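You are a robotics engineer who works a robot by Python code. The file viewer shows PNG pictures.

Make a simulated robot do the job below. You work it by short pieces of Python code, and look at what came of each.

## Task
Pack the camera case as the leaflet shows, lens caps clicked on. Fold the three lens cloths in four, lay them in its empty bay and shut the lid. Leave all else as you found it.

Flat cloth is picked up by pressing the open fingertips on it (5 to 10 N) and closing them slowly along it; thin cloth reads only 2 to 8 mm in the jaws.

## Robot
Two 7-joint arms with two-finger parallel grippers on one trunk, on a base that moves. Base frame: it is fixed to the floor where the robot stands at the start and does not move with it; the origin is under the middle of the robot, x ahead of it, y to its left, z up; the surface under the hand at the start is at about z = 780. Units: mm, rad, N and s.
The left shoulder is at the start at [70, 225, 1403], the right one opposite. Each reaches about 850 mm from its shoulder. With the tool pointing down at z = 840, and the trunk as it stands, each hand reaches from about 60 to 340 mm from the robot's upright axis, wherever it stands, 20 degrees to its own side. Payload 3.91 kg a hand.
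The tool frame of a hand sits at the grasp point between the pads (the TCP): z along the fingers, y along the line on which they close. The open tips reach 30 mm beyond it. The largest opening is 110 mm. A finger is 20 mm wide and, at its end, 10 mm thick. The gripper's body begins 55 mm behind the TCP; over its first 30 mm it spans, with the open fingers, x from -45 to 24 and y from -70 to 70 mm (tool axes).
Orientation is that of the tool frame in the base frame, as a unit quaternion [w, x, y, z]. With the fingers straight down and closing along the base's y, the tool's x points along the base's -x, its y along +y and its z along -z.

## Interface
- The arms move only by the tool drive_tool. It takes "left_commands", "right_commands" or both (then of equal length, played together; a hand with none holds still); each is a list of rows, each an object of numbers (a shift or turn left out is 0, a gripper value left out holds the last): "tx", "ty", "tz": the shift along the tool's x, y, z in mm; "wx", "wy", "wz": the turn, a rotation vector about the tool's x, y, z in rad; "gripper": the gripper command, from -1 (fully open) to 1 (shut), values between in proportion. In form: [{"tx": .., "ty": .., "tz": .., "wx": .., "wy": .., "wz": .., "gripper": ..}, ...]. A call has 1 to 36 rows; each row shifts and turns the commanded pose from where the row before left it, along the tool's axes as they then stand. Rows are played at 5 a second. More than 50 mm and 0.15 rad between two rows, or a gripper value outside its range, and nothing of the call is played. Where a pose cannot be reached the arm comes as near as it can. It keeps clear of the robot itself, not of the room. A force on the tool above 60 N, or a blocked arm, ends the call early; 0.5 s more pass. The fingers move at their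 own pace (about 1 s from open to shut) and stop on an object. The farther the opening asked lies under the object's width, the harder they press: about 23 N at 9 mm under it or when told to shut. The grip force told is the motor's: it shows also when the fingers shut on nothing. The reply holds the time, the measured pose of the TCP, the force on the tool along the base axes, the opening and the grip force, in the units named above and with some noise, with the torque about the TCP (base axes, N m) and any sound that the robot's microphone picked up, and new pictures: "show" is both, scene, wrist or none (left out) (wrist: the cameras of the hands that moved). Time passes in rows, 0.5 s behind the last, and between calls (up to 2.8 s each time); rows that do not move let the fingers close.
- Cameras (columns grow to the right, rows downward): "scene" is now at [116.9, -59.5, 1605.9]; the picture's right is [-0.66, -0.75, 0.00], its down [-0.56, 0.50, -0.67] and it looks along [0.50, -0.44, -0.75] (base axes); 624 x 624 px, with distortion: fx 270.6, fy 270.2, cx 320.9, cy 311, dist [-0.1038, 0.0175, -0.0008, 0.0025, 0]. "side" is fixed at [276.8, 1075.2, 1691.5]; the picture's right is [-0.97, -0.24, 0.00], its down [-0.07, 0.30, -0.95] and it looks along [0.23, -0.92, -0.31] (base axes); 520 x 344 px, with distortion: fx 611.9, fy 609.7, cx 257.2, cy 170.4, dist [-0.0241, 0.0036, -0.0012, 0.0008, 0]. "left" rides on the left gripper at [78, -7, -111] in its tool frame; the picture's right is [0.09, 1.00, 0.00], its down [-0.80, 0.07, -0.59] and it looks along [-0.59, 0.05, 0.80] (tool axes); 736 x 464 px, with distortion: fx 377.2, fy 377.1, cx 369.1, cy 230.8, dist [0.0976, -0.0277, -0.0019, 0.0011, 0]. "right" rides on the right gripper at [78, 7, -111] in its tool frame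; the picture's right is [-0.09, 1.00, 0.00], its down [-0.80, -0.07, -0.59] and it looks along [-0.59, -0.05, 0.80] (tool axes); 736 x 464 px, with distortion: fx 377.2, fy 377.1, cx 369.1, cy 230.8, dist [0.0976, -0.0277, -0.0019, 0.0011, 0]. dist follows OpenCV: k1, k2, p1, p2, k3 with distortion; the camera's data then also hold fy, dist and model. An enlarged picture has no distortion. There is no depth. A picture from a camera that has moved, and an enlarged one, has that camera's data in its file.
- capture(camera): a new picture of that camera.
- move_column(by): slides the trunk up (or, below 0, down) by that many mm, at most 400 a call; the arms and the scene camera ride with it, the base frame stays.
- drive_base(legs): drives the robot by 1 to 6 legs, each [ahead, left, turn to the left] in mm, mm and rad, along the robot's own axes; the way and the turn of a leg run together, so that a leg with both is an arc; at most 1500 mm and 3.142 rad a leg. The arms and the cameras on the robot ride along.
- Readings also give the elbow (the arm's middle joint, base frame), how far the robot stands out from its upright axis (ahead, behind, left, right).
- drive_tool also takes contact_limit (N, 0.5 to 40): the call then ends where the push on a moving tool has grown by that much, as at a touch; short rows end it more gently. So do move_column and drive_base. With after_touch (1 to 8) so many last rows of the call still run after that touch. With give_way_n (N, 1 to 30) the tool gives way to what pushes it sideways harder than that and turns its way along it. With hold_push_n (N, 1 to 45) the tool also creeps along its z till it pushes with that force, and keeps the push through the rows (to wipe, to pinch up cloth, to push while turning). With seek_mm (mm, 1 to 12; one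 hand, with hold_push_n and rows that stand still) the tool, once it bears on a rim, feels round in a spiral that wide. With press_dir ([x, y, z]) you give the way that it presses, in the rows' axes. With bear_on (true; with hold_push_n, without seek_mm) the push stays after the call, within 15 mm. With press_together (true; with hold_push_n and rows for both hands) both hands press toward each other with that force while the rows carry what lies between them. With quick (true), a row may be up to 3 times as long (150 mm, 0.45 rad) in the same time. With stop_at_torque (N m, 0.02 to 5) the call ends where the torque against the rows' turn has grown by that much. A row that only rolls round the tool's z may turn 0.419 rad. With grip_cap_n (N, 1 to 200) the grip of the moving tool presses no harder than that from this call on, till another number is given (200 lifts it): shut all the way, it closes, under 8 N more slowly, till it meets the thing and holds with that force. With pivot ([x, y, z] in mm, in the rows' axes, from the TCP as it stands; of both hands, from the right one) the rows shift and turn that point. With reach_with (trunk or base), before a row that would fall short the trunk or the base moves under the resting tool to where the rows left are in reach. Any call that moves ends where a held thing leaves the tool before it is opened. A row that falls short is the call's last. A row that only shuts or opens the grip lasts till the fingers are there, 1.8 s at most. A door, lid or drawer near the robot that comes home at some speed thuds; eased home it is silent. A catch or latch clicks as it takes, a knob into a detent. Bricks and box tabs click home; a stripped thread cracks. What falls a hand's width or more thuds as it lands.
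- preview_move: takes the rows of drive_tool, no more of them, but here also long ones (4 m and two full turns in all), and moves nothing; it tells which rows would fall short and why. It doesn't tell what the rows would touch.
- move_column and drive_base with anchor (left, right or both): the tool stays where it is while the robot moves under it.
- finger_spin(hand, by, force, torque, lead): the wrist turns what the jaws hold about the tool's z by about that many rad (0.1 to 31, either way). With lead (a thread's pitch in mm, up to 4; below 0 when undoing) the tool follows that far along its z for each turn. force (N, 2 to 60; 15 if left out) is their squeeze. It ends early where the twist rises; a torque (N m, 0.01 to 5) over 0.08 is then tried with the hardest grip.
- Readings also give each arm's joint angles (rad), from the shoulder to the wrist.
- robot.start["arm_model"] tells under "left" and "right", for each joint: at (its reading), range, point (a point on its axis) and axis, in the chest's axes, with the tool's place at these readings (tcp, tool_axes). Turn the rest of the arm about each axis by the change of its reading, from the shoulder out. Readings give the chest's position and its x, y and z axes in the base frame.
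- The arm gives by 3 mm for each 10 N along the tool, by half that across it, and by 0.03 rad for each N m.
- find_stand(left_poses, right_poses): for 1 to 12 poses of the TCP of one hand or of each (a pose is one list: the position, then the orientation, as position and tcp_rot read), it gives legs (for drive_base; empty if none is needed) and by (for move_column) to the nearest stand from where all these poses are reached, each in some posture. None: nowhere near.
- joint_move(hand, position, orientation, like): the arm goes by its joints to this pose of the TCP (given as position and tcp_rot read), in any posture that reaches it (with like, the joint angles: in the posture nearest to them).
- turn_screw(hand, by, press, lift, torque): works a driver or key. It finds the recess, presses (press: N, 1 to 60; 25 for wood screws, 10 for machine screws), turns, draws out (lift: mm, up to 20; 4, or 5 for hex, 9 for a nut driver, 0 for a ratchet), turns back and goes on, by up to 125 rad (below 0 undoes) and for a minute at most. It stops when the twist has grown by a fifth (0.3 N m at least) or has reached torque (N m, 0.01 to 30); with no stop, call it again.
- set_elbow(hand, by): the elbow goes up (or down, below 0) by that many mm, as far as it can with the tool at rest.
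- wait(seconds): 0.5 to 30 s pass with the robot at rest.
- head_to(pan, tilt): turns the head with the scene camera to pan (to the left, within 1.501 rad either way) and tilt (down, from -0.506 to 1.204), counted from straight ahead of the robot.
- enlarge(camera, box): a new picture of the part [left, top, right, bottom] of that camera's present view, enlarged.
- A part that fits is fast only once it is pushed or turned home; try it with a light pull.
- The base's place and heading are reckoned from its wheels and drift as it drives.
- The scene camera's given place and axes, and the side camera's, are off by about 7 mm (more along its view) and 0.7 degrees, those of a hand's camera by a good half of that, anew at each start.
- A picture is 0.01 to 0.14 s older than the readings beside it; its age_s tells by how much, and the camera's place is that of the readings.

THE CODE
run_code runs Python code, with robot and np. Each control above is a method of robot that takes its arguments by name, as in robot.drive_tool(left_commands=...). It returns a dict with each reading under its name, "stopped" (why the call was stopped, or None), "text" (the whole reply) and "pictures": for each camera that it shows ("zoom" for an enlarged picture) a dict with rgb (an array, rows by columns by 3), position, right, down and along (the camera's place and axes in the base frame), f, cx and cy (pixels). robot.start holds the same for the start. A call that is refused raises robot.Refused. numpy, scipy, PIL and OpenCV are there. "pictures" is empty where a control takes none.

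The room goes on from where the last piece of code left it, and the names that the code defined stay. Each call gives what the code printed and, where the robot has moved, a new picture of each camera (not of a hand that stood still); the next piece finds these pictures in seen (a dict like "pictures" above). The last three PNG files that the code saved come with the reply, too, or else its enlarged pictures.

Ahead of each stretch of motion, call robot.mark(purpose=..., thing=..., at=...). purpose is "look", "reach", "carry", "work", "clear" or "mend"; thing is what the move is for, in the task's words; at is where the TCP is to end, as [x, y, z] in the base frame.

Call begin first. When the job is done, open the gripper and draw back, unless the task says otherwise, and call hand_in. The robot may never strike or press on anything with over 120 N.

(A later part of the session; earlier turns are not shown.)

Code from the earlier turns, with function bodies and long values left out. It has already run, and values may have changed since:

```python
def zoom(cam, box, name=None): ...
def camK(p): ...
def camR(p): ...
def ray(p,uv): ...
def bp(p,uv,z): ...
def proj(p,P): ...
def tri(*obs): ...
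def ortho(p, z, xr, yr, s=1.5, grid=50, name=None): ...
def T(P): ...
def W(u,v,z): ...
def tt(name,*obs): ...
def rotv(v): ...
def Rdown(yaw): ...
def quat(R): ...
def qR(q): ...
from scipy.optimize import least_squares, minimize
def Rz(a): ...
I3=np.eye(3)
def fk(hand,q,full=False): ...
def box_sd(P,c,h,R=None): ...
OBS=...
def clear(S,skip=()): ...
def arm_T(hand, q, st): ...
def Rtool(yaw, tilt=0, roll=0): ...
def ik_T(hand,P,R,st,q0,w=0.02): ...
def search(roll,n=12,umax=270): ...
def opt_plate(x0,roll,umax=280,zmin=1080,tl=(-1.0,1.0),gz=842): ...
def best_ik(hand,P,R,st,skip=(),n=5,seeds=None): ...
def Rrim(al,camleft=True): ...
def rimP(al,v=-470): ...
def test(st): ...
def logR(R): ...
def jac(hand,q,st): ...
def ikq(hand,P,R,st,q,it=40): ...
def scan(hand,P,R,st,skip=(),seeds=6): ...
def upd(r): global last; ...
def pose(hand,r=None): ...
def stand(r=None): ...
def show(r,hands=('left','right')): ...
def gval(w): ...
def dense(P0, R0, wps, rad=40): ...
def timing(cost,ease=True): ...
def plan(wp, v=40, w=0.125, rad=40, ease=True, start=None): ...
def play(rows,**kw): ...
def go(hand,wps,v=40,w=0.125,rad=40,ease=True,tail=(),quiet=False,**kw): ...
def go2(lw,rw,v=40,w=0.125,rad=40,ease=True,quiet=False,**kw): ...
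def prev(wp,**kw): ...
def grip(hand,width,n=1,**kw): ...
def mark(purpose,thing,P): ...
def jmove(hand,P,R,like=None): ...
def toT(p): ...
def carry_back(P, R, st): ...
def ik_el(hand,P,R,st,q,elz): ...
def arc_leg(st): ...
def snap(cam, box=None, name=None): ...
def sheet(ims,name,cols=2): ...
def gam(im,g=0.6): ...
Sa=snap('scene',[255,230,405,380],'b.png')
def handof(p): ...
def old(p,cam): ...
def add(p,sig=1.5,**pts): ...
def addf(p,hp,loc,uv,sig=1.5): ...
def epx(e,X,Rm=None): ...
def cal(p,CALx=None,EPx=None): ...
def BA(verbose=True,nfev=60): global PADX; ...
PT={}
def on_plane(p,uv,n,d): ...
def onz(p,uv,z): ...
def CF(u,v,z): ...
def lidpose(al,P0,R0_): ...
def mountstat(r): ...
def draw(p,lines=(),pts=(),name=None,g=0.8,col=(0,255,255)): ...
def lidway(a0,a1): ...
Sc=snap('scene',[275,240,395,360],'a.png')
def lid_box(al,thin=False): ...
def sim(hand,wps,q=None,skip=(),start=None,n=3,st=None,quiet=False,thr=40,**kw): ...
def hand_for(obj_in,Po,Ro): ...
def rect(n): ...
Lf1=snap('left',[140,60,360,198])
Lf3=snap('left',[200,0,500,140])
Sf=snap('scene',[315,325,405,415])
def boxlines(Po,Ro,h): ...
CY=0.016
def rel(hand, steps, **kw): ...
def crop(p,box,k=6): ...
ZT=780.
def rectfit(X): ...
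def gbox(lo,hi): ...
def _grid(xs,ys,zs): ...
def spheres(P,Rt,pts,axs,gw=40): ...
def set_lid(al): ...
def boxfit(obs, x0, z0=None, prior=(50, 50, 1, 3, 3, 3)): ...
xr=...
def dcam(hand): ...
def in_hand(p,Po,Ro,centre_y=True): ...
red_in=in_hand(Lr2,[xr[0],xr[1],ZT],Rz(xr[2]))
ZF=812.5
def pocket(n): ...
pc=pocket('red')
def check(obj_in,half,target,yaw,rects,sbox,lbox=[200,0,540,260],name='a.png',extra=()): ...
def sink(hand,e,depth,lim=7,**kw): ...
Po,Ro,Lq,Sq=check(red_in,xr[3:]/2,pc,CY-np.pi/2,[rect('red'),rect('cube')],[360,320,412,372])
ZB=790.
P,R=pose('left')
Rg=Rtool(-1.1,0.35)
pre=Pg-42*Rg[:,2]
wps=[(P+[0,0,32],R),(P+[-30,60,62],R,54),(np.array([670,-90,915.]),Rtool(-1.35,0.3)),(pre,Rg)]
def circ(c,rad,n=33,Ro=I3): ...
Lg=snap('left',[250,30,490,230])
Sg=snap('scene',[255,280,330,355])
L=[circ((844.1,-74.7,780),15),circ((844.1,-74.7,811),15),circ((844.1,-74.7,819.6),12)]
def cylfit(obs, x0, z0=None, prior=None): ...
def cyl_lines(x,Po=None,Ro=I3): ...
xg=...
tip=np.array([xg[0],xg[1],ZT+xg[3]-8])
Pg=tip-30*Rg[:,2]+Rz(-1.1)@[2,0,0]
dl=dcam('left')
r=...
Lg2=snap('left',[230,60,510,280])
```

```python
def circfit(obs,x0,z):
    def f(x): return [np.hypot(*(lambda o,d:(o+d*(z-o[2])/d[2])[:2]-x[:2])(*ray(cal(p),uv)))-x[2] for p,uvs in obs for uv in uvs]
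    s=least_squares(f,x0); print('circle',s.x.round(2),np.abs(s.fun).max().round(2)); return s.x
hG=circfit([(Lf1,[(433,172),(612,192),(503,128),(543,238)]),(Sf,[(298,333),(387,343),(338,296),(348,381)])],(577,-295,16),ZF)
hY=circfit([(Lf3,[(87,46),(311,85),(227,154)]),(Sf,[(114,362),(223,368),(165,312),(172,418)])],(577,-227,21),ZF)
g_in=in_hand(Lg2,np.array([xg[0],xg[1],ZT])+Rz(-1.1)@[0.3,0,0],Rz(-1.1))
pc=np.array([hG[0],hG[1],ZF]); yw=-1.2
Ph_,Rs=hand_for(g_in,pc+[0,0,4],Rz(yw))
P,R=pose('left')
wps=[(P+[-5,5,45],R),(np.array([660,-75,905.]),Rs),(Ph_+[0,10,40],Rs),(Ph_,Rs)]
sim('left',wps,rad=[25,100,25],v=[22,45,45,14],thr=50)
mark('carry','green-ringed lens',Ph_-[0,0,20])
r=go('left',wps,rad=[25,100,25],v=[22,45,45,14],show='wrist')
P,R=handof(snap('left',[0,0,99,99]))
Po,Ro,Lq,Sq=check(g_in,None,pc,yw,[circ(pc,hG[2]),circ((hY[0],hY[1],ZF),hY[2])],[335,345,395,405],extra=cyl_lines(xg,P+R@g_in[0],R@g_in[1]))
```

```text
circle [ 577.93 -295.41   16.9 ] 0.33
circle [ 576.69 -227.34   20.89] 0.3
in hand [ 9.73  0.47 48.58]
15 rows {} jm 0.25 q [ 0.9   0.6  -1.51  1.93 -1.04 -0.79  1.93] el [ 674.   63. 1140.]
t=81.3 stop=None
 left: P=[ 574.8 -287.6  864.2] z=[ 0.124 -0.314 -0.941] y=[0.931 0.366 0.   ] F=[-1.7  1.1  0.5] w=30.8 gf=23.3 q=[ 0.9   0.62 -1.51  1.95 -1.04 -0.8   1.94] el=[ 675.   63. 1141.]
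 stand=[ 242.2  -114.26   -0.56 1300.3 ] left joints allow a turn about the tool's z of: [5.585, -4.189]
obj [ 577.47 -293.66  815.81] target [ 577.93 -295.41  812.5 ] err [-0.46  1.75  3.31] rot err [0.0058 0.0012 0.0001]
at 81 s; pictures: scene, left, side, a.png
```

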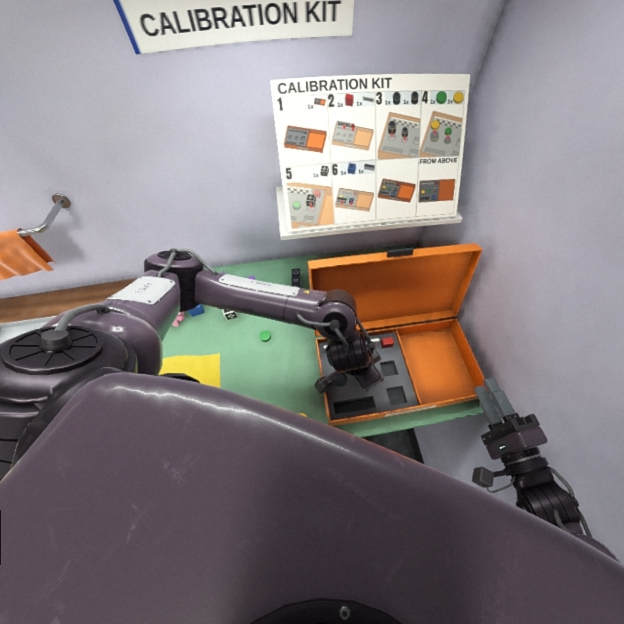

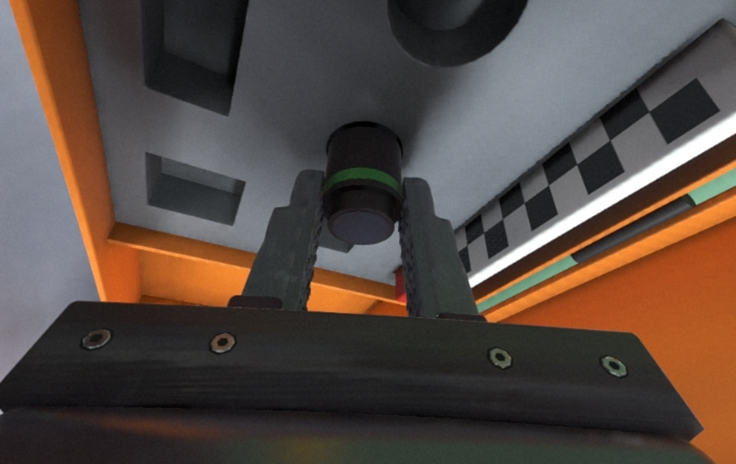

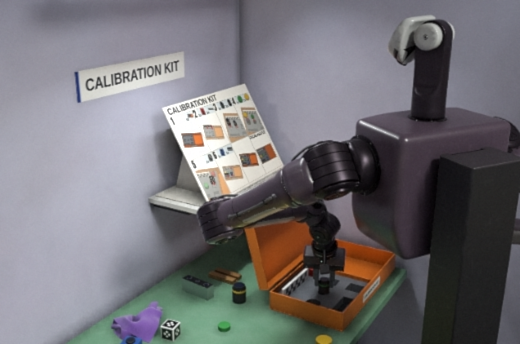

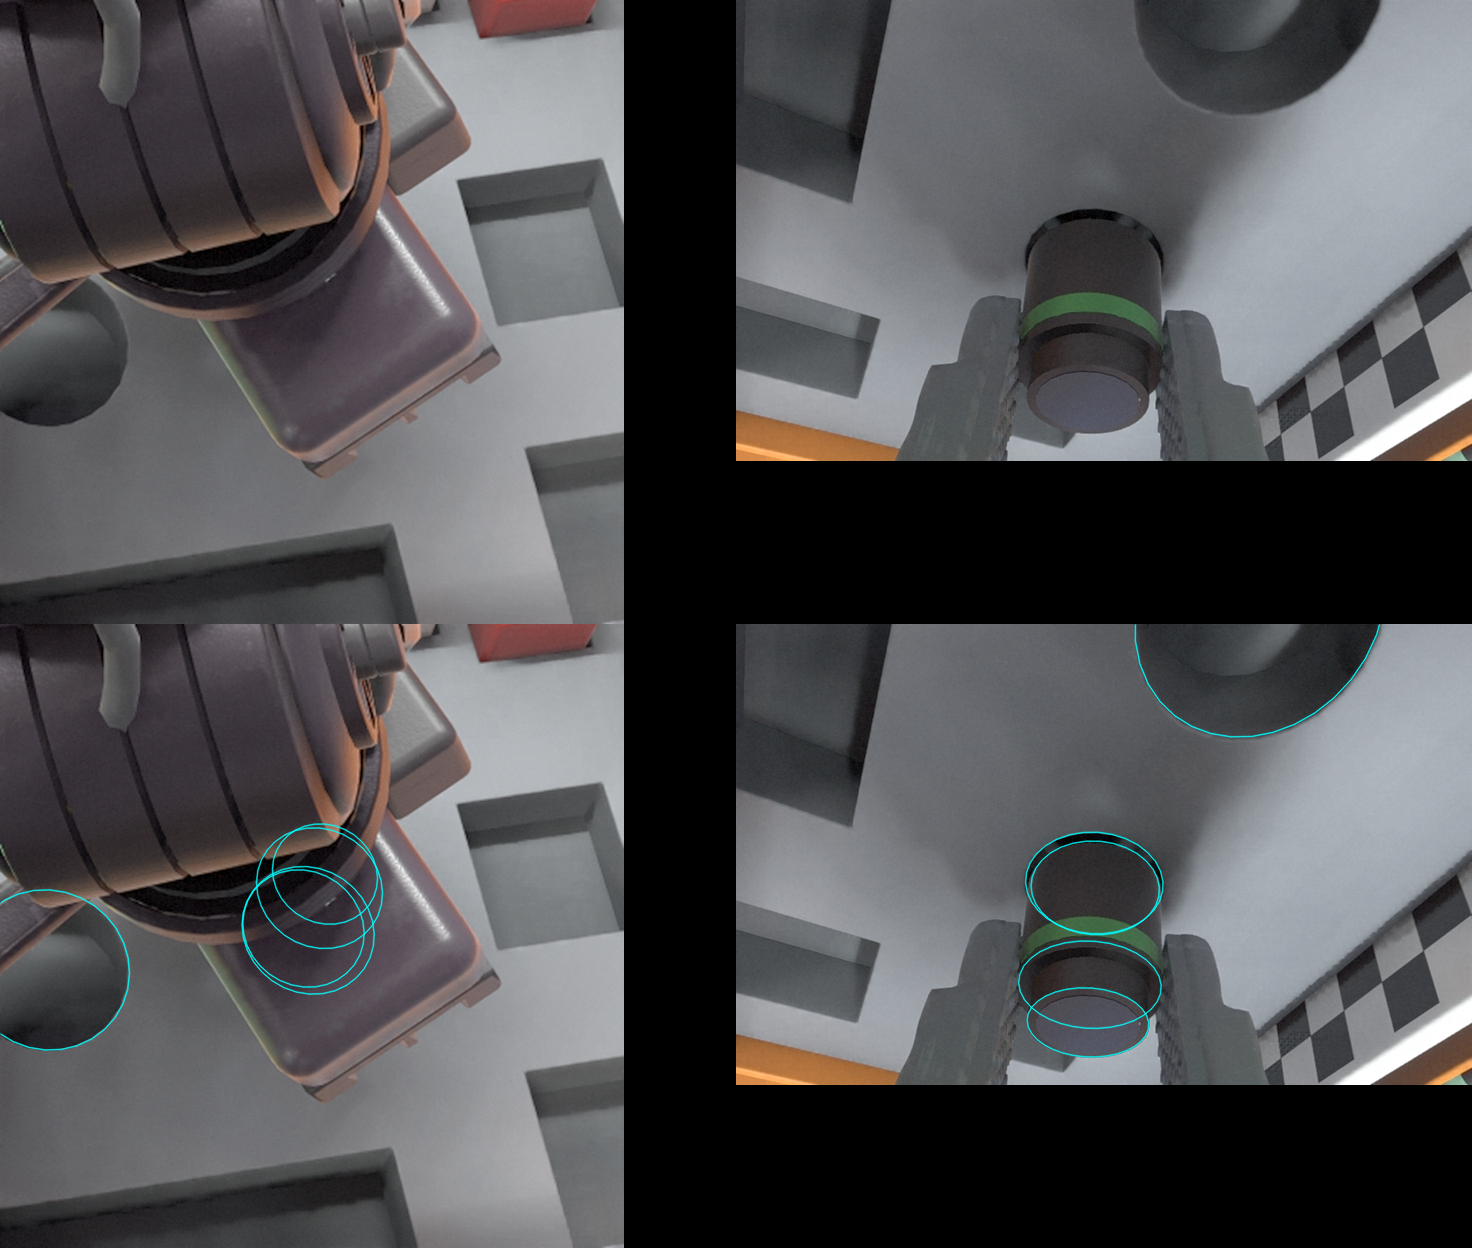

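```python
r=sink('left',Po-pc,Po[2]-796.8)
P,R=handof(snap('left',[0,0,99,99])); print('base',(P+R@g_in[0]).round(1))
if (P+R@g_in[0])[2]<799:
    mark('clear','green-ringed lens',P+[0,20,50])
    r=grip('left',42)
    P,R=pose('left')
    Ry=Rtool(-np.pi/2,0.45); tip=np.array([786,-173.6,812.]); Pg=tip-30*Ry[:,2]; pre=Pg-45*Ry[:,2]
    wps=[(P+[0,8,38],R),(np.array([620,-130,905.]),Rtool(-1.4,0.4),60),(np.array([760,-80,900.]),Ry),(pre,Ry)]
    sim('left',wps,rad=[15,60,40],v=[18,45,45,25],thr=60)
    mark('reach','yellow-ringed lens',Pg)
    r=go('left',wps,rad=[15,60,40],v=[18,45,45,25],show='wrist')
    Ly=snap('left',[230,20,510,250]); Sg=snap('scene',[335,345,395,405])
    sheet([gam(Ly['rgb'],0.7),gam(Sg['rgb'],0.7)],'a.png')
```

```text
t=83.2 stop=None
 left: P=[ 574.6 -289.1  845.6] z=[ 0.124 -0.314 -0.941] y=[0.931 0.366 0.   ] F=[-2.3  1.8 -1. ] w=30.8 gf=23.3 q=[ 0.87  0.61 -1.54  1.9  -0.96 -0.81  1.86] el=[ 671.   64. 1135.]
 stand=[ 242.2  -114.26   -0.56 1300.3 ] left joints allow a turn about the tool's z of: [5.585, -3.84]
base [ 577.4 -295.2  797.1]
t=84.0 stop=None
 left: P=[ 574.8 -288.9  845.6] z=[ 0.123 -0.311 -0.942] y=[0.931 0.366 0.   ] F=[-2.6  0.6  1.1] w=41.6 gf=0.1 q=[ 0.87  0.61 -1.54  1.9  -0.96 -0.8   1.86] el=[ 671.   64. 1135.]
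 stand=[ 242.2  -114.26   -0.56 1300.3 ] left joints allow a turn about the tool's z of: [5.585, -3.84]
13 rows {'shelf': (35, 12), 'lid': (27, 12), 'lidL': (27, 12)} jm 0.25 q [ 0.98  1.16 -1.43  1.7  -0.81 -0.03  0.97] el [ 659.  207. 1225.]
t=87.7 stop=None
 left: P=[ 786.2 -142.7  879.3] z=[-0.002 -0.434 -0.901] y=[ 1.    -0.006  0.001] F=[-2.6  2.9 -0.3] w=59.8 gf=0.0 q=[ 0.98  1.18 -1.44  1.72 -0.8  -0.03  0.96] el=[ 659.  205. 1229.]
 stand=[ 242.2  -114.26   -0.56 1301.3 ] left joints allow a turn about the tool's z of: [4.189, -2.094]
at 88 s; pictures: scene, left, side, a.png
```

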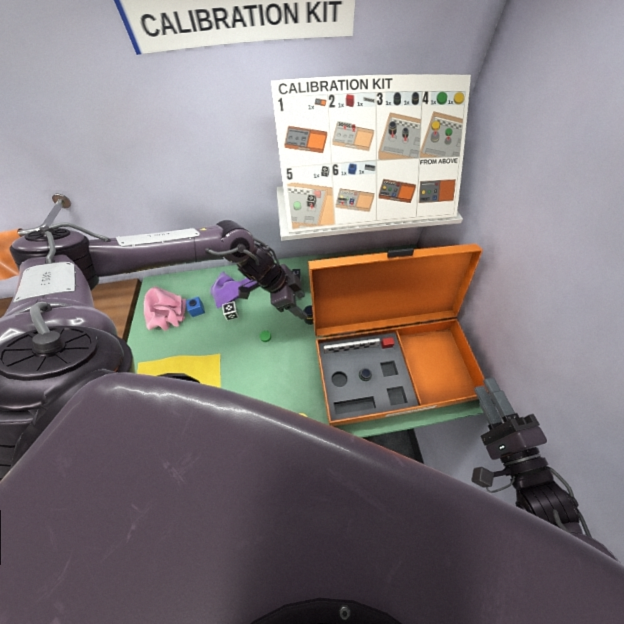

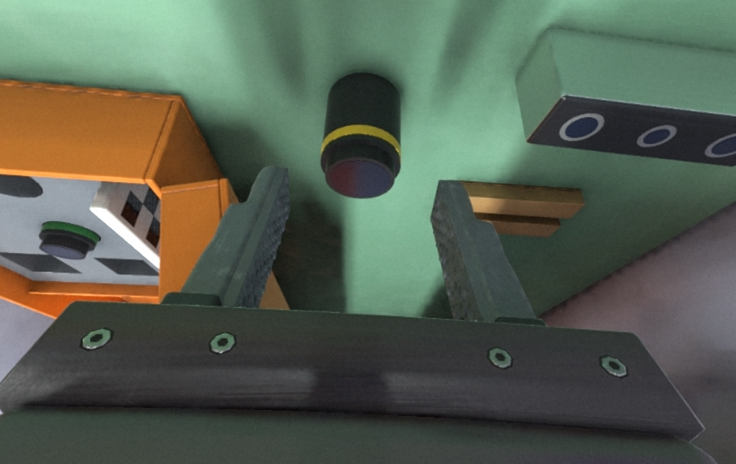

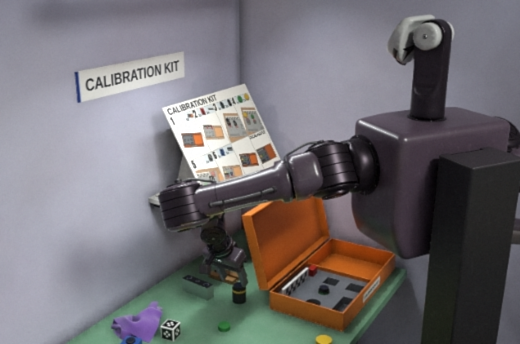

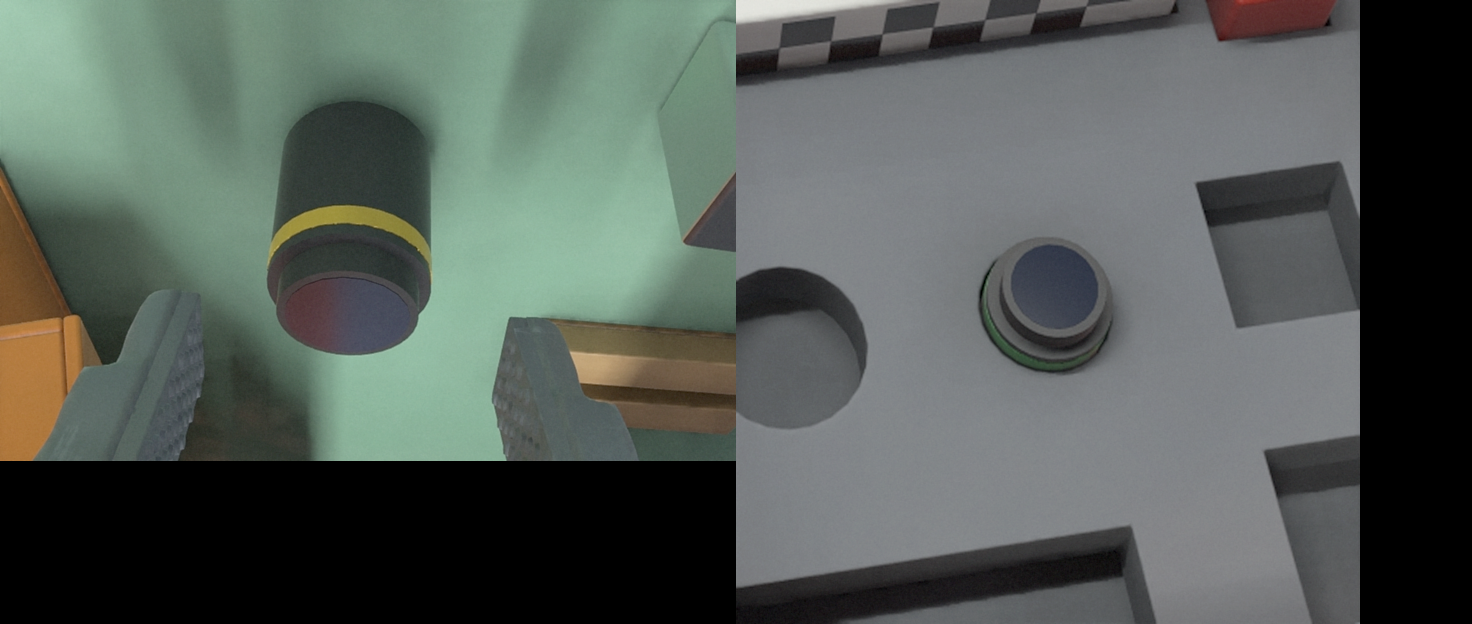

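```python
xy=cylfit([(Ly,0,[(356,101),(310,114)]),(Ly,1,[(267,275),(432,281),(350,231)]),(Ly,2,[(276,309),(420,317),(349,271),(350,354)]),(Sc,2,[(182,339)]),(Sc,0,[(186,435)]),(Sc,1,[(149,373),(219,372)])],(786,-173.6,19.6,42,16.7,52))
tip=np.array([xy[0],xy[1],ZT+30]); Pg=tip-30*Ry[:,2]+Rz(-np.pi/2)@[1,0,0]
dl=dcam('left')
sim('left',[(Pg-dl,Ry)],skip=('lensy',),thr=50)
r=go('left',[(Pg-dl,Ry,52)],v=18,contact_limit=8)
if not r['stopped']: r=grip('left',0,grip_cap_n=25)
Ly2=snap('left',[230,60,510,280]); draw(Ly2,cyl_lines(xy),name='a.png',g=0.65);
```

```text
fit [ 785.52 -174.69   19.57   42.22   16.75   50.9 ] res mm 1.53
3 rows {'shelf': (26, 1), 'lid': (18, 2), 'lidL': (18, 2)} jm 0.68 q [ 0.93  1.04 -1.47  1.58 -0.73 -0.05  0.93] el [ 668.  179. 1202.]
t=90.0 stop=None
 left: P=[ 785.1 -163.5  836.2] z=[-0.002 -0.433 -0.901] y=[ 1.     0.002 -0.003] F=[-1.4  2.8  1. ] w=51.8 gf=0.1 q=[ 0.92  1.06 -1.46  1.59 -0.73 -0.05  0.93] el=[ 667.  180. 1204.]
 stand=[ 242.2  -114.26   -0.56 1301.3 ] left joints allow a turn about the tool's z of: [4.363, -2.269]
t=91.2 stop=None
 left: P=[ 784.9 -163.3  836.5] z=[ 0.002 -0.434 -0.901] y=[1.    0.002 0.002] F=[-1.2  1.8 -0.1] w=38.8 gf=23.0 q=[ 0.92  1.06 -1.46  1.6  -0.72 -0.06  0.93] el=[ 667.  180. 1204.]
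 stand=[ 242.2  -114.26   -0.56 1301.3 ] left joints allow a turn about the tool's z of: [4.363, -2.269]
at 91 s; pictures: scene, left, side, a.png
```

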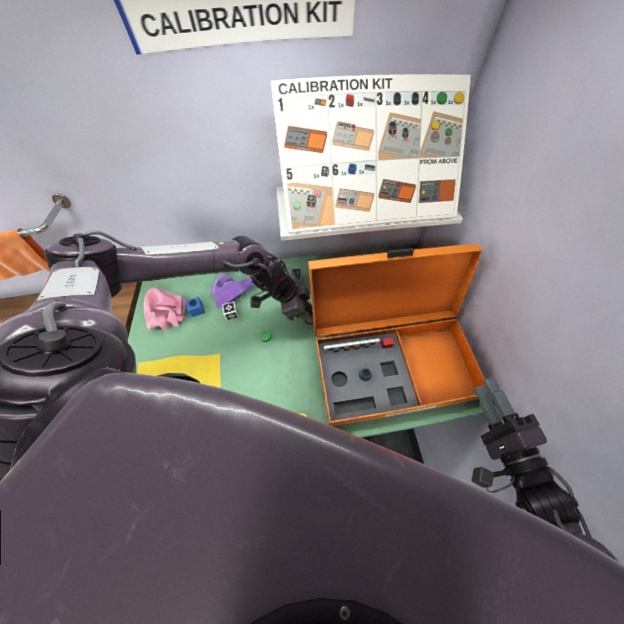

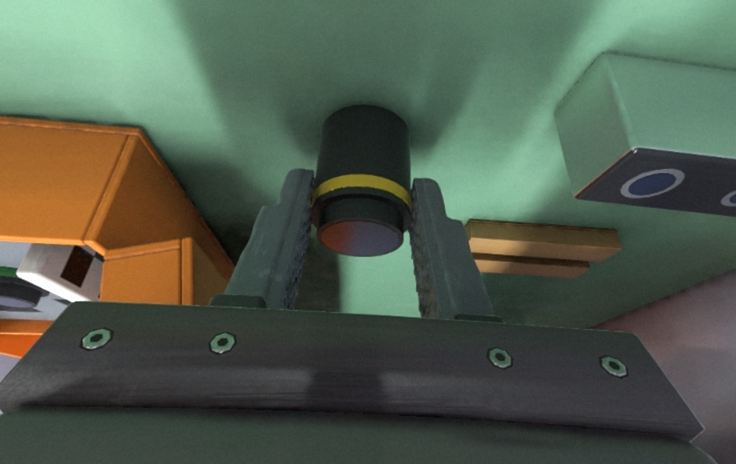

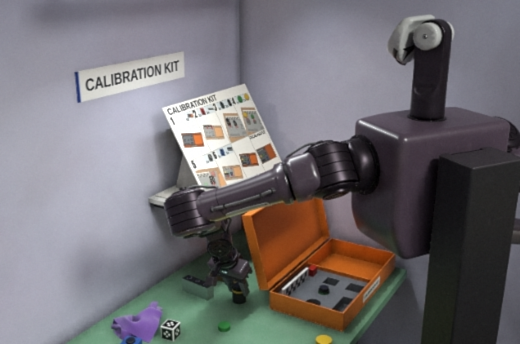

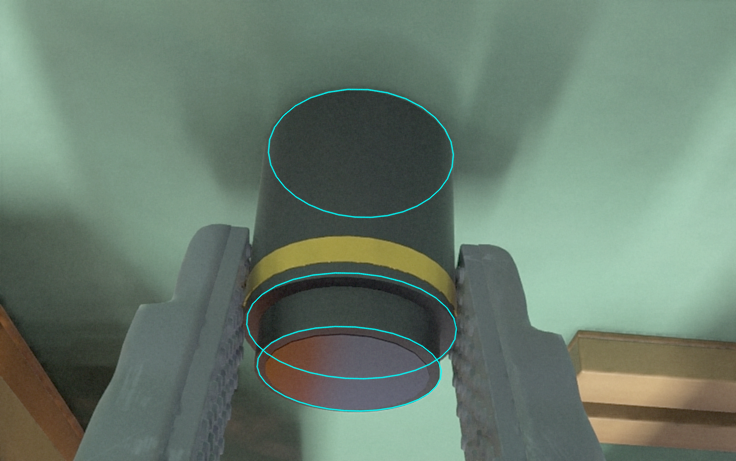

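```python
obsY=[(Ly,0,[(356,101),(310,114)]),(Ly,1,[(267,275),(432,281),(350,231)]),(Ly,2,[(276,309),(420,317),(349,271),(350,354)]),(Sc,2,[(182,339)]),(Sc,0,[(186,435)]),(Sc,1,[(149,373),(219,372)]),(Ly2,0,[(360,89)]),(Ly2,2,[(348,410),(346,326)])]
for z in (779,780,781,782): cylfit(obsY,(786,-173.6,19.6,42,16.7,52),z0=z)
ZT=781.; ZB=791.
xy=cylfit(obsY,(786,-173.6,19.6,42,16.7,52))
y_in=in_hand(Ly2,[xy[0],xy[1],ZT],Rz(-np.pi/2))
pc=np.array([hY[0],hY[1],ZF]); yw=-1.35
Ph_,Rs=hand_for(y_in,pc+[0,0,4],Rz(yw))
P,R=pose('left')
wps=[(P+[0,22,30],R),(np.array([735,-70,905.]),R),(np.array([600,-110,912.]),Rs),(Ph_+[0,5,38],Rs),(Ph_,Rs)]
sim('left',wps,rad=[20,60,50,20],v=[18,40,45,40,14],thr=50,skip=('lensy',))
mark('carry','yellow-ringed lens',Ph_-[0,0,25])
r=go('left',wps,rad=[20,60,50,20],v=[18,40,45,40,14],show='wrist')
OBS.pop('lensy')
P,R=handof(snap('left',[0,0,99,99]))
Po,Ro,Lq,Sq=check(y_in,None,pc,yw,[circ(pc,hY[2]),circ((hG[0],hG[1],ZF),hG[2])],[315,345,375,405],extra=cyl_lines(xy,P+R@y_in[0],R@y_in[1]))
```

```text
fit [ 785.62 -175.04   19.37   42.76   16.77   51.66] res mm 1.74
fit [ 785.53 -174.71   19.57   42.21   16.74   50.86] res mm 1.53
fit [ 785.44 -174.38   19.78   41.67   16.7    50.05] res mm 1.3
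fit [ 785.35 -174.06   20.01   41.16   16.67   49.25] res mm 1.08
fit [ 785.44 -174.38   19.78   41.67   16.7    50.05] res mm 1.3
in hand [13.54  0.23 55.53]
14 rows {'shelf': (28, 0), 'lid': (22, 0), 'lidL': (22, 0)} jm 0.15 q [ 0.79  0.97 -1.54  2.18 -0.66 -0.74  1.46] el [ 657.  172. 1171.]
t=94.5 stop=None
 left: P=[ 574.7 -216.4  873.2] z=[ 0.096 -0.425 -0.9  ] y=[ 0.975  0.221 -0.   ] F=[-3.3  2.6 -1.7] w=38.8 gf=23.3 q=[ 0.8   0.99 -1.56  2.19 -0.64 -0.74  1.45] el=[ 659.  171. 1175.]
 stand=[ 242.2  -114.26   -0.56 1300.6 ] left joints allow a turn about the tool's z of: [4.887, -3.142]
obj [ 577.25 -227.28  817.63] target [ 576.69 -227.34  812.5 ] err [0.56 0.06 5.13] rot err [-0.0013  0.0009 -0.0011]
at 94 s; pictures: scene, left, side, a.png
```

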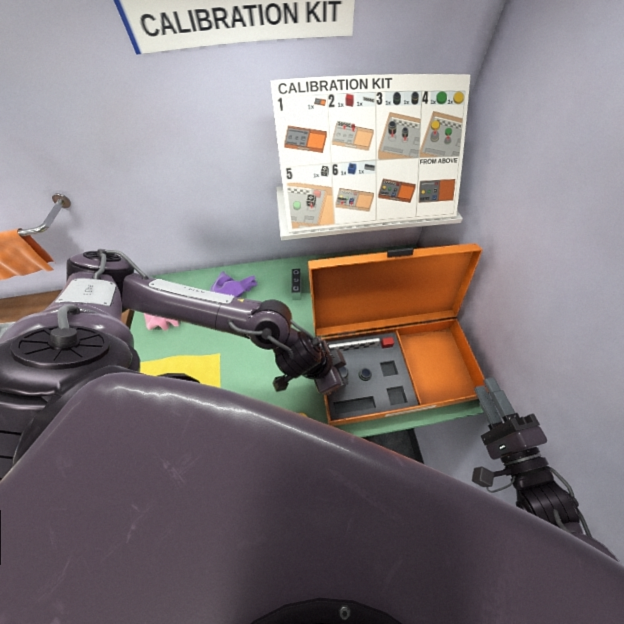

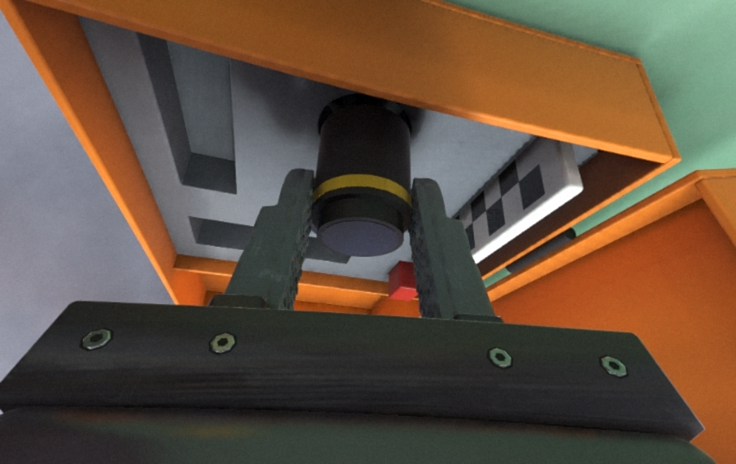

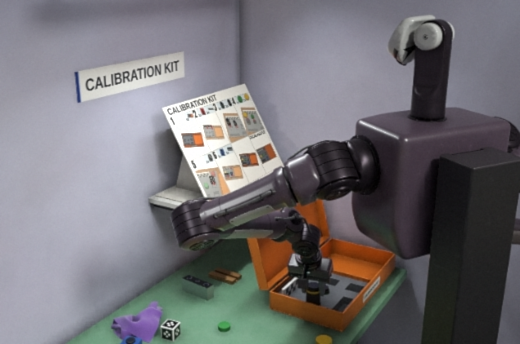

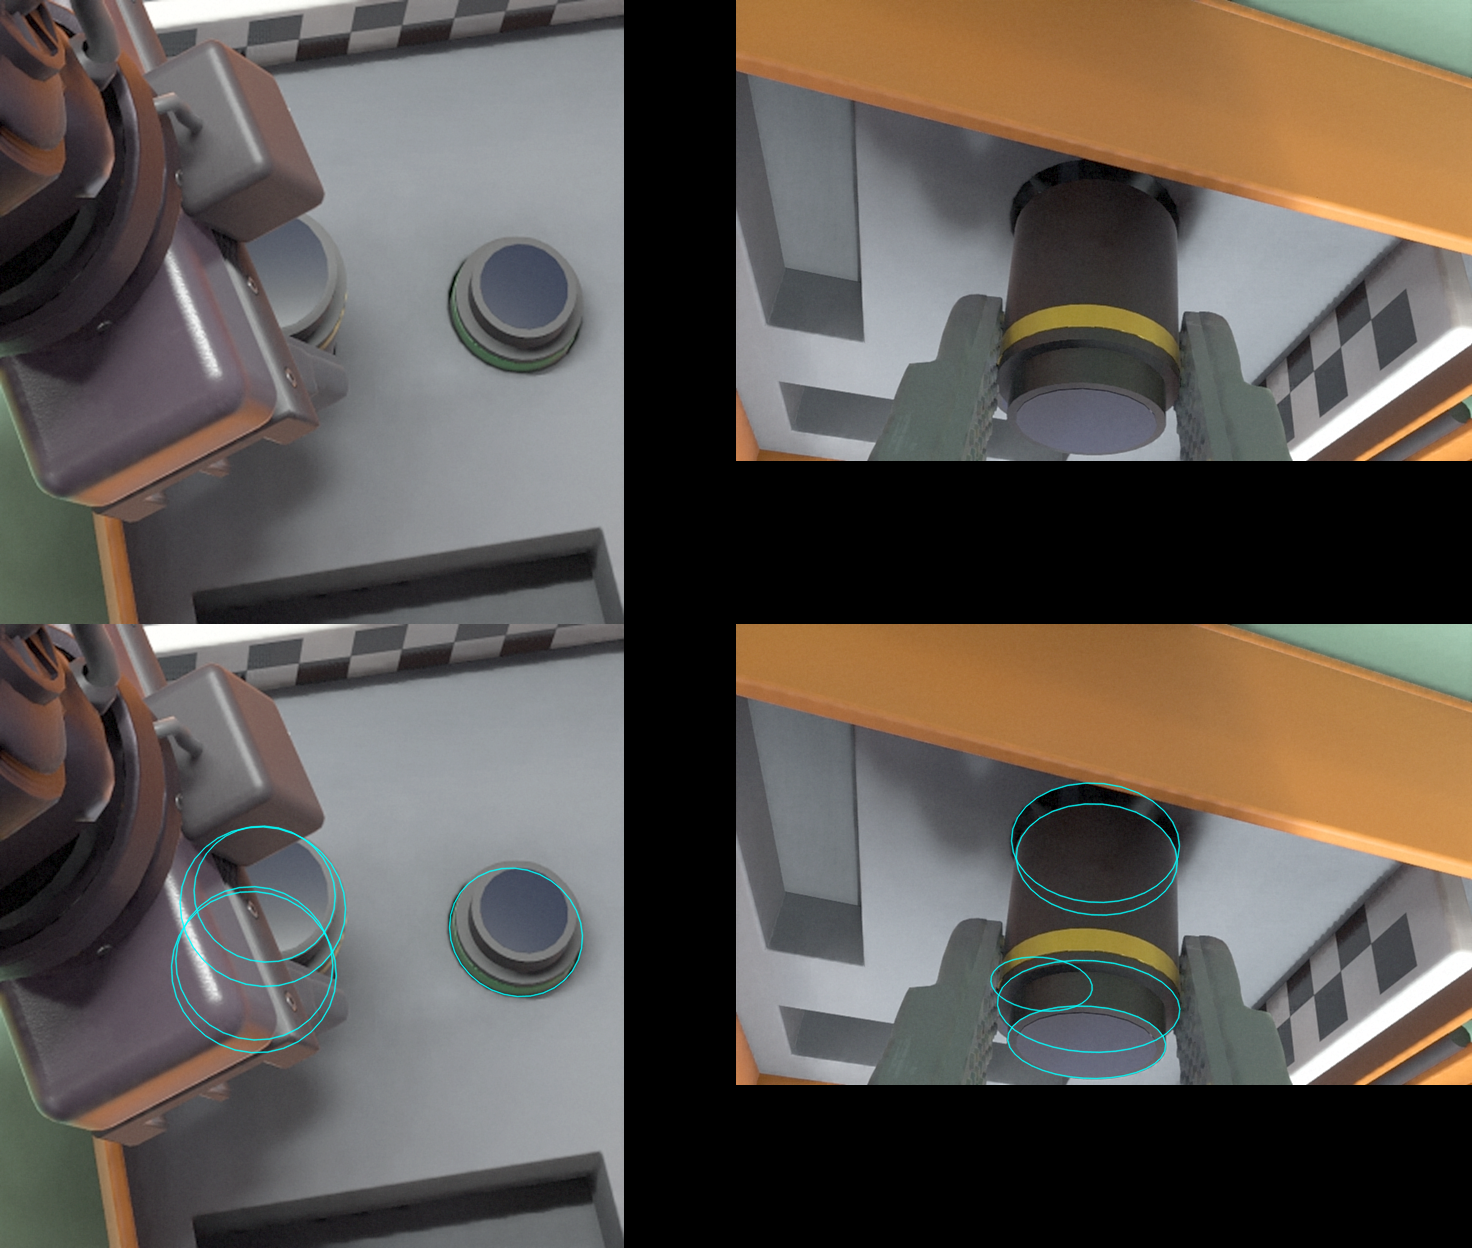

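```python
r=sink('left',Po-pc,Po[2]-ZB+0.5)
P,R=handof(snap('left',[0,0,99,99])); print('base',(P+R@y_in[0]).round(1))
if (P+R@y_in[0])[2]<795:
    mark('clear','yellow-ringed lens',P+[0,20,50])
    r=grip('left',51)
    P,R=pose('left')
    Rcg=Rtool(-1.0,0); Pg=np.array([743,-34.6,ZT+1.5+30]); pre=Pg+[-3,5,38]
    wps=[(P+[0,14,42],R),(np.array([650,-100,900.]),Rtool(-1.15,0.15),50),(pre,Rcg)]
    sim('left',wps,rad=[18,60],v=[18,42,30],thr=60)
    mark('reach','green lens cap',Pg)
    r=go('left',wps,rad=[18,60],v=[18,42,30],show='wrist')
    Lc=snap('left',[260,40,480,200]); Sg=snap('scene',[322,345,392,405]); Sg2=snap('scene',[240,310,290,360])
    sheet([gam(Lc['rgb'],0.8),gam(Sg['rgb'],0.7),gam(Sg2['rgb'],0.8)],'a.png')
```

```text
t=96.6 stop=None
 left: P=[ 573.3 -215.9  846.5] z=[ 0.096 -0.425 -0.9  ] y=[ 0.976  0.22  -0.   ] F=[-1.7  2.2  0.6] w=38.8 gf=22.7 q=[ 0.76  0.97 -1.6   2.13 -0.52 -0.74  1.35] el=[ 654.  171. 1165.]
 stand=[ 242.2  -114.26   -0.56 1300.6 ] left joints allow a turn about the tool's z of: [4.887, -3.316]
base [ 576.1 -226.9  791. ]
t=97.4 stop=None
 left: P=[ 574.4 -216.5  845.8] z=[ 0.096 -0.425 -0.9  ] y=[ 0.976  0.22  -0.   ] F=[-2.6  3.4  0.1] w=51.1 gf=0.2 q=[ 0.76  0.97 -1.6   2.12 -0.52 -0.73  1.35] el=[ 654.  170. 1165.]
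 stand=[ 242.2  -114.26   -0.56 1300.6 ] left joints allow a turn about the tool's z of: [4.887, -3.316]
11 rows {'case': (58, 0)} jm 0.27 q [ 0.94  1.21 -1.45  1.81 -1.15 -0.31  1.64] el [ 651.  219. 1228.]
t=100.2 stop=None
 left: P=[739.2 -28.  849.7] z=[-0.003 -0.001 -1.   ] y=[ 0.843  0.538 -0.003] F=[-2.7  0.3  0.2] w=51.1 gf=0.0 q=[ 0.96  1.23 -1.48  1.83 -1.13 -0.3   1.64] el=[ 650.  219. 1234.]
 stand=[ 242.2  -114.26   -0.56 1299.8 ] left joints allow a turn about the tool's z of: [4.712, -1.396]
at 100 s; pictures: scene, left, side, a.png
```

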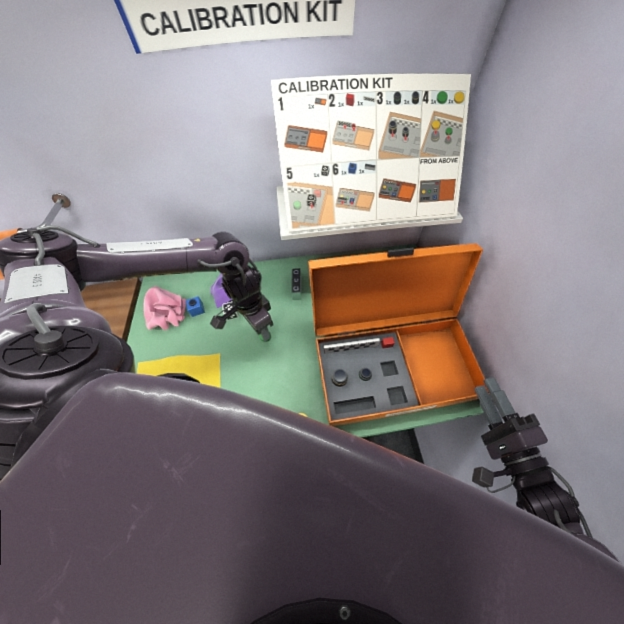

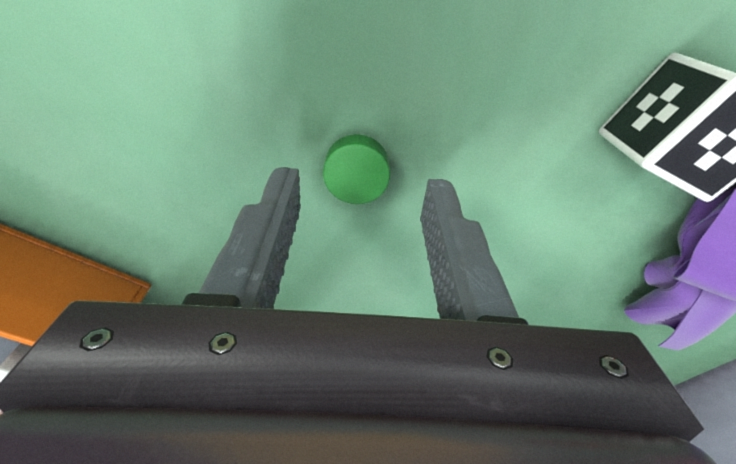

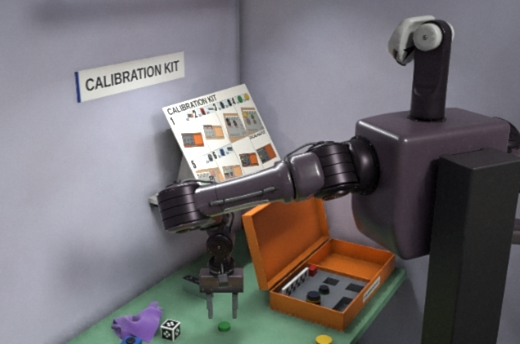

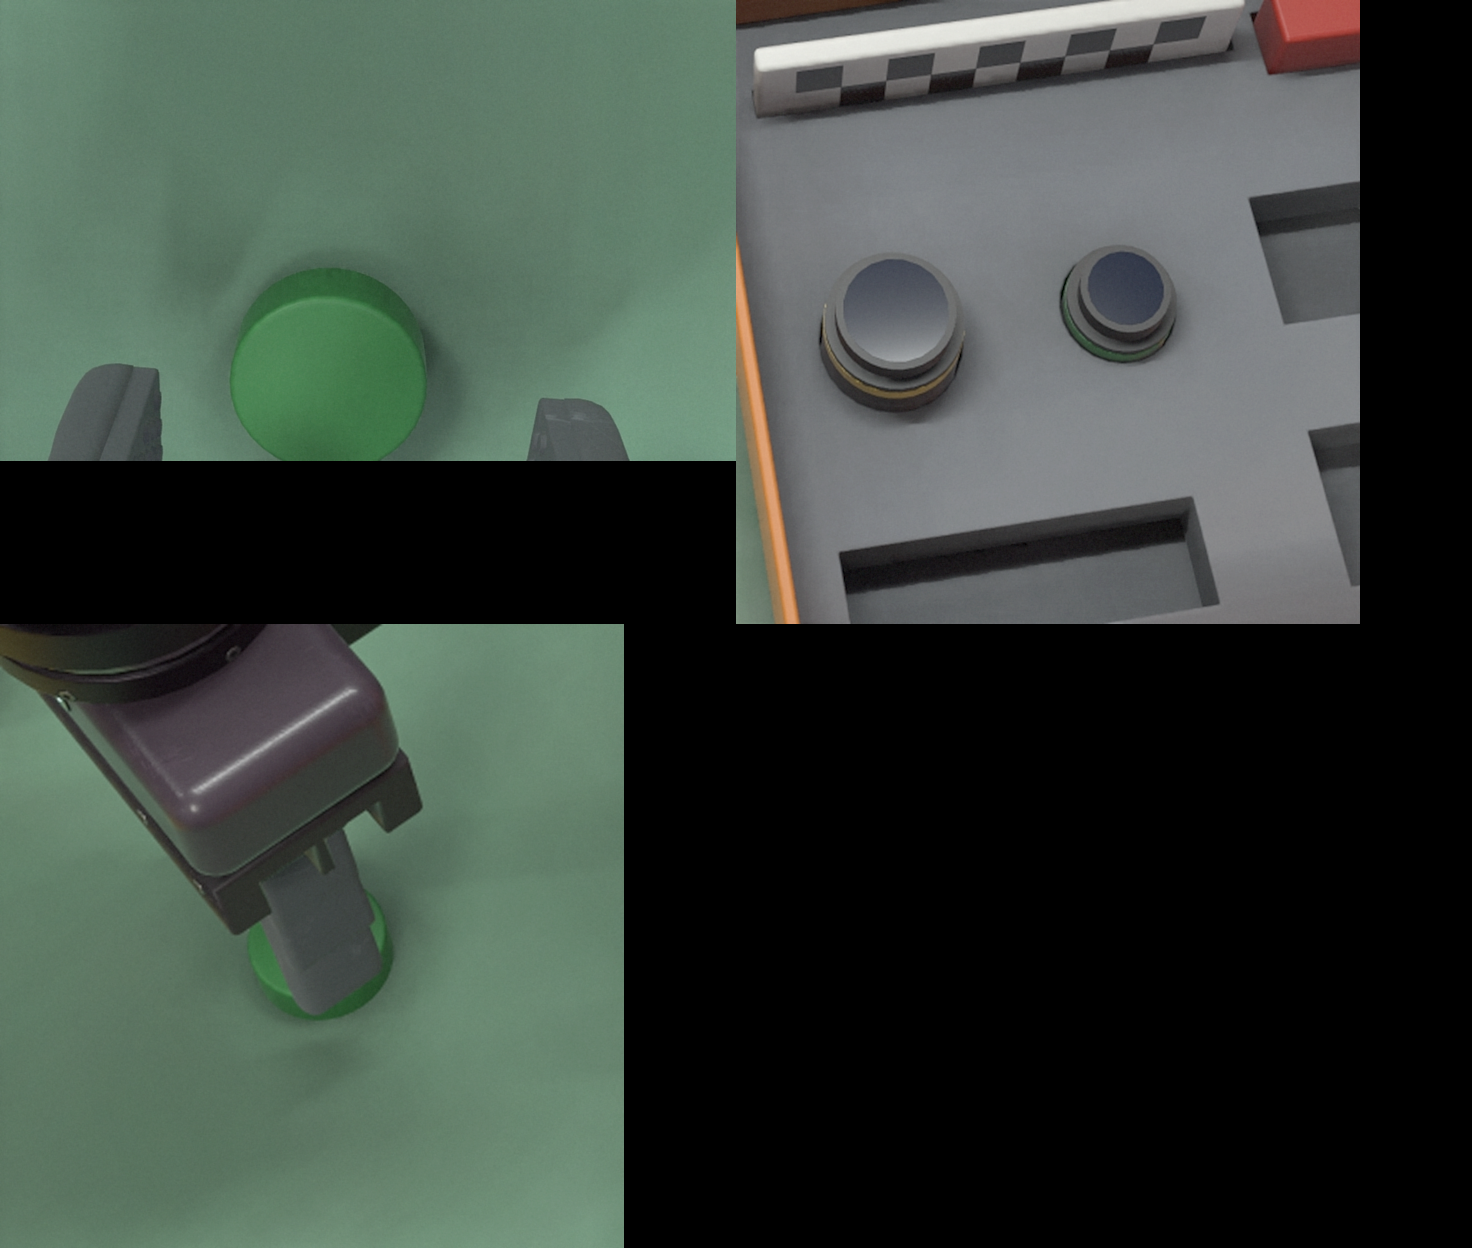

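```python
xc=cylfit([(Lc,0,[(331,268),(280,281)]),(Lc,1,[(231,381),(427,383),(330,298)]),(Sg2,0,[(325,395)]),(Sg2,1,[(249,322)]),(Sa,1,[(46,416),(22,438),(69,437)])],(743,-34.6,15.5,10,15.5,10))
zGt=ZB+38.3; zYt=ZB+50
tG=circfit([(Sg,[(344,290),(435,287),(387,246),(391,332)])],(578,-295,12),zGt)
tY=circfit([(Sg,[(100,312),(219,310),(157,254),(162,368)])],(577,-227,16),zYt)
print('scene offsets',onz(Sg,(1249-736,198),ZF)-PT['cubeBL'],onz(Sg,(839-736,551),ZF)-PT['barBL'],onz(Sg,(1193-736,497),ZF)-PT['barBR'])
Pg=np.array([xc[0],xc[1],ZT+1.8+30]); dl=dcam('left')
r=go('left',[(Pg-dl,Rcg,44)],v=16,contact_limit=7)
print(handof(snap('left',[0,0,99,99]))[0])
```

```text
fit [740.68 -35.42  16.58  10.91  15.5   10.  ] res mm 0.56
circle [ 577.43 -295.08   13.04] 0.17
circle [ 576.03 -226.74   16.72] 0.13
scene offsets [ 0.0838092  -0.00057436 -0.0130259 ] [0.36378394 0.00065593 0.02036719] [-0.02884212 -0.03784548  0.01440842]
t=102.0 stop=None
 left: P=[740.1 -36.2 812.5] z=[-0.005 -0.002 -1.   ] y=[ 0.838  0.545 -0.006] F=[-1.7  1.8  0.9] w=44.1 gf=0.0 q=[ 0.91  1.15 -1.51  1.72 -1.05 -0.33  1.61] el=[ 656.  204. 1215.]
 stand=[ 242.2  -114.26   -0.56 1299.8 ] left joints allow a turn about the tool's z of: [4.712, -1.396]
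[740.17172508 -35.83303749 813.05740838]
at 102 s; pictures: scene, left, side, 179_zoom.png, 181_zoom.png
```

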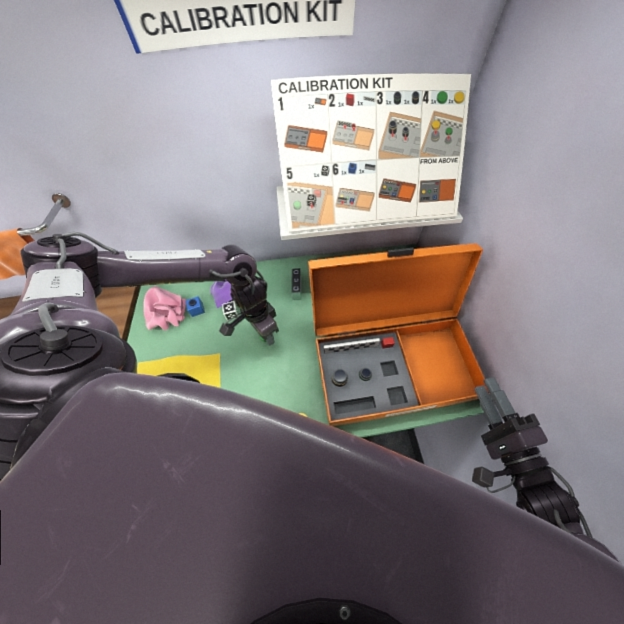

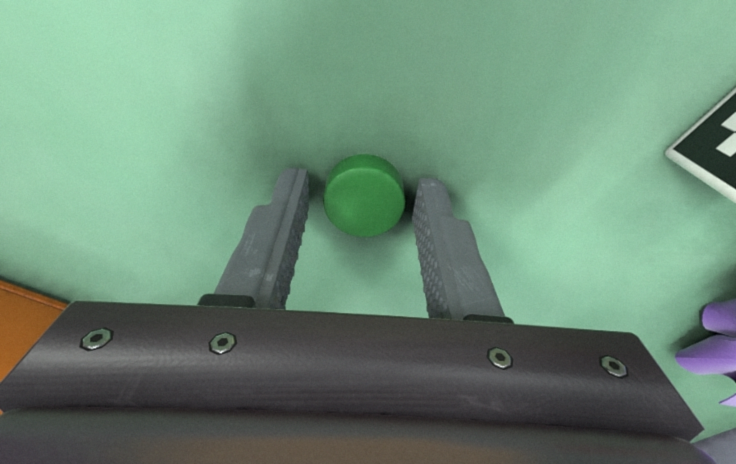

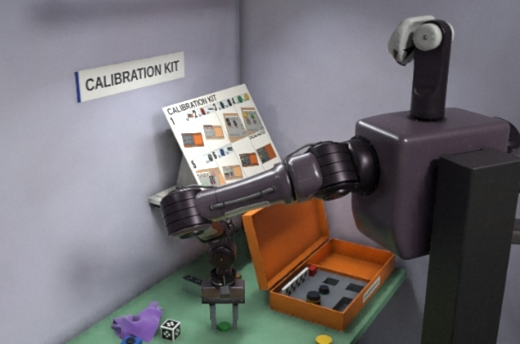

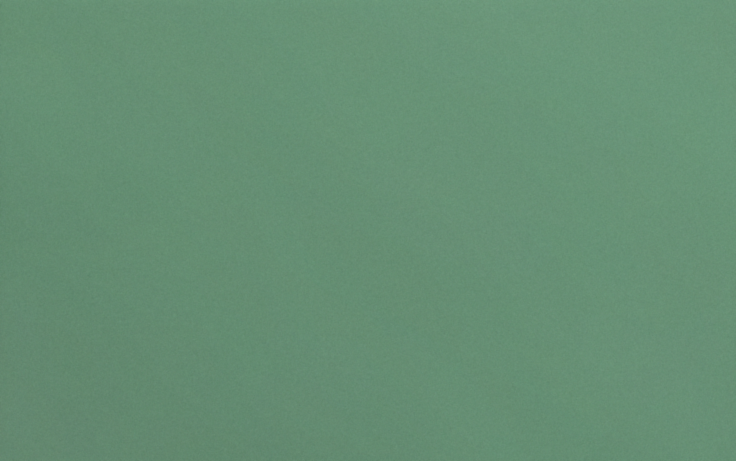

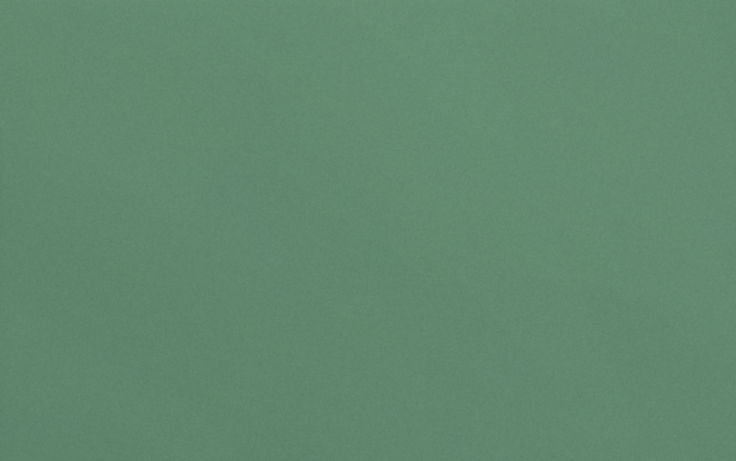

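```python
def hp(hand): return handof(snap(hand))
def dcam(hand): return hp(hand)[0]-pose(hand)[0]
r=grip('left',0,grip_cap_n=200)
Lc2=snap('left',[280,130,450,260]); xc[4]=xc[2]; xc[5]=xc[3]
sheet([gam(Lc2['rgb'],0.8),draw(Lc2,cyl_lines(xc))],'a.png')
```

```text
t=103.0 stop=None
 left: P=[740.5 -36.2 812.4] z=[ 0.003  0.001 -1.   ] y=[0.838 0.545 0.003] F=[-2.4 -0.4  0.7] w=31.8 gf=22.9 q=[ 0.91  1.15 -1.51  1.72 -1.05 -0.34  1.61] el=[ 656.  203. 1214.]
 stand=[ 242.2  -114.26   -0.56 1299.8 ] left joints allow a turn about the tool's z of: [4.712, -1.396]
at 103 s; pictures: scene, left, side, a.png
```

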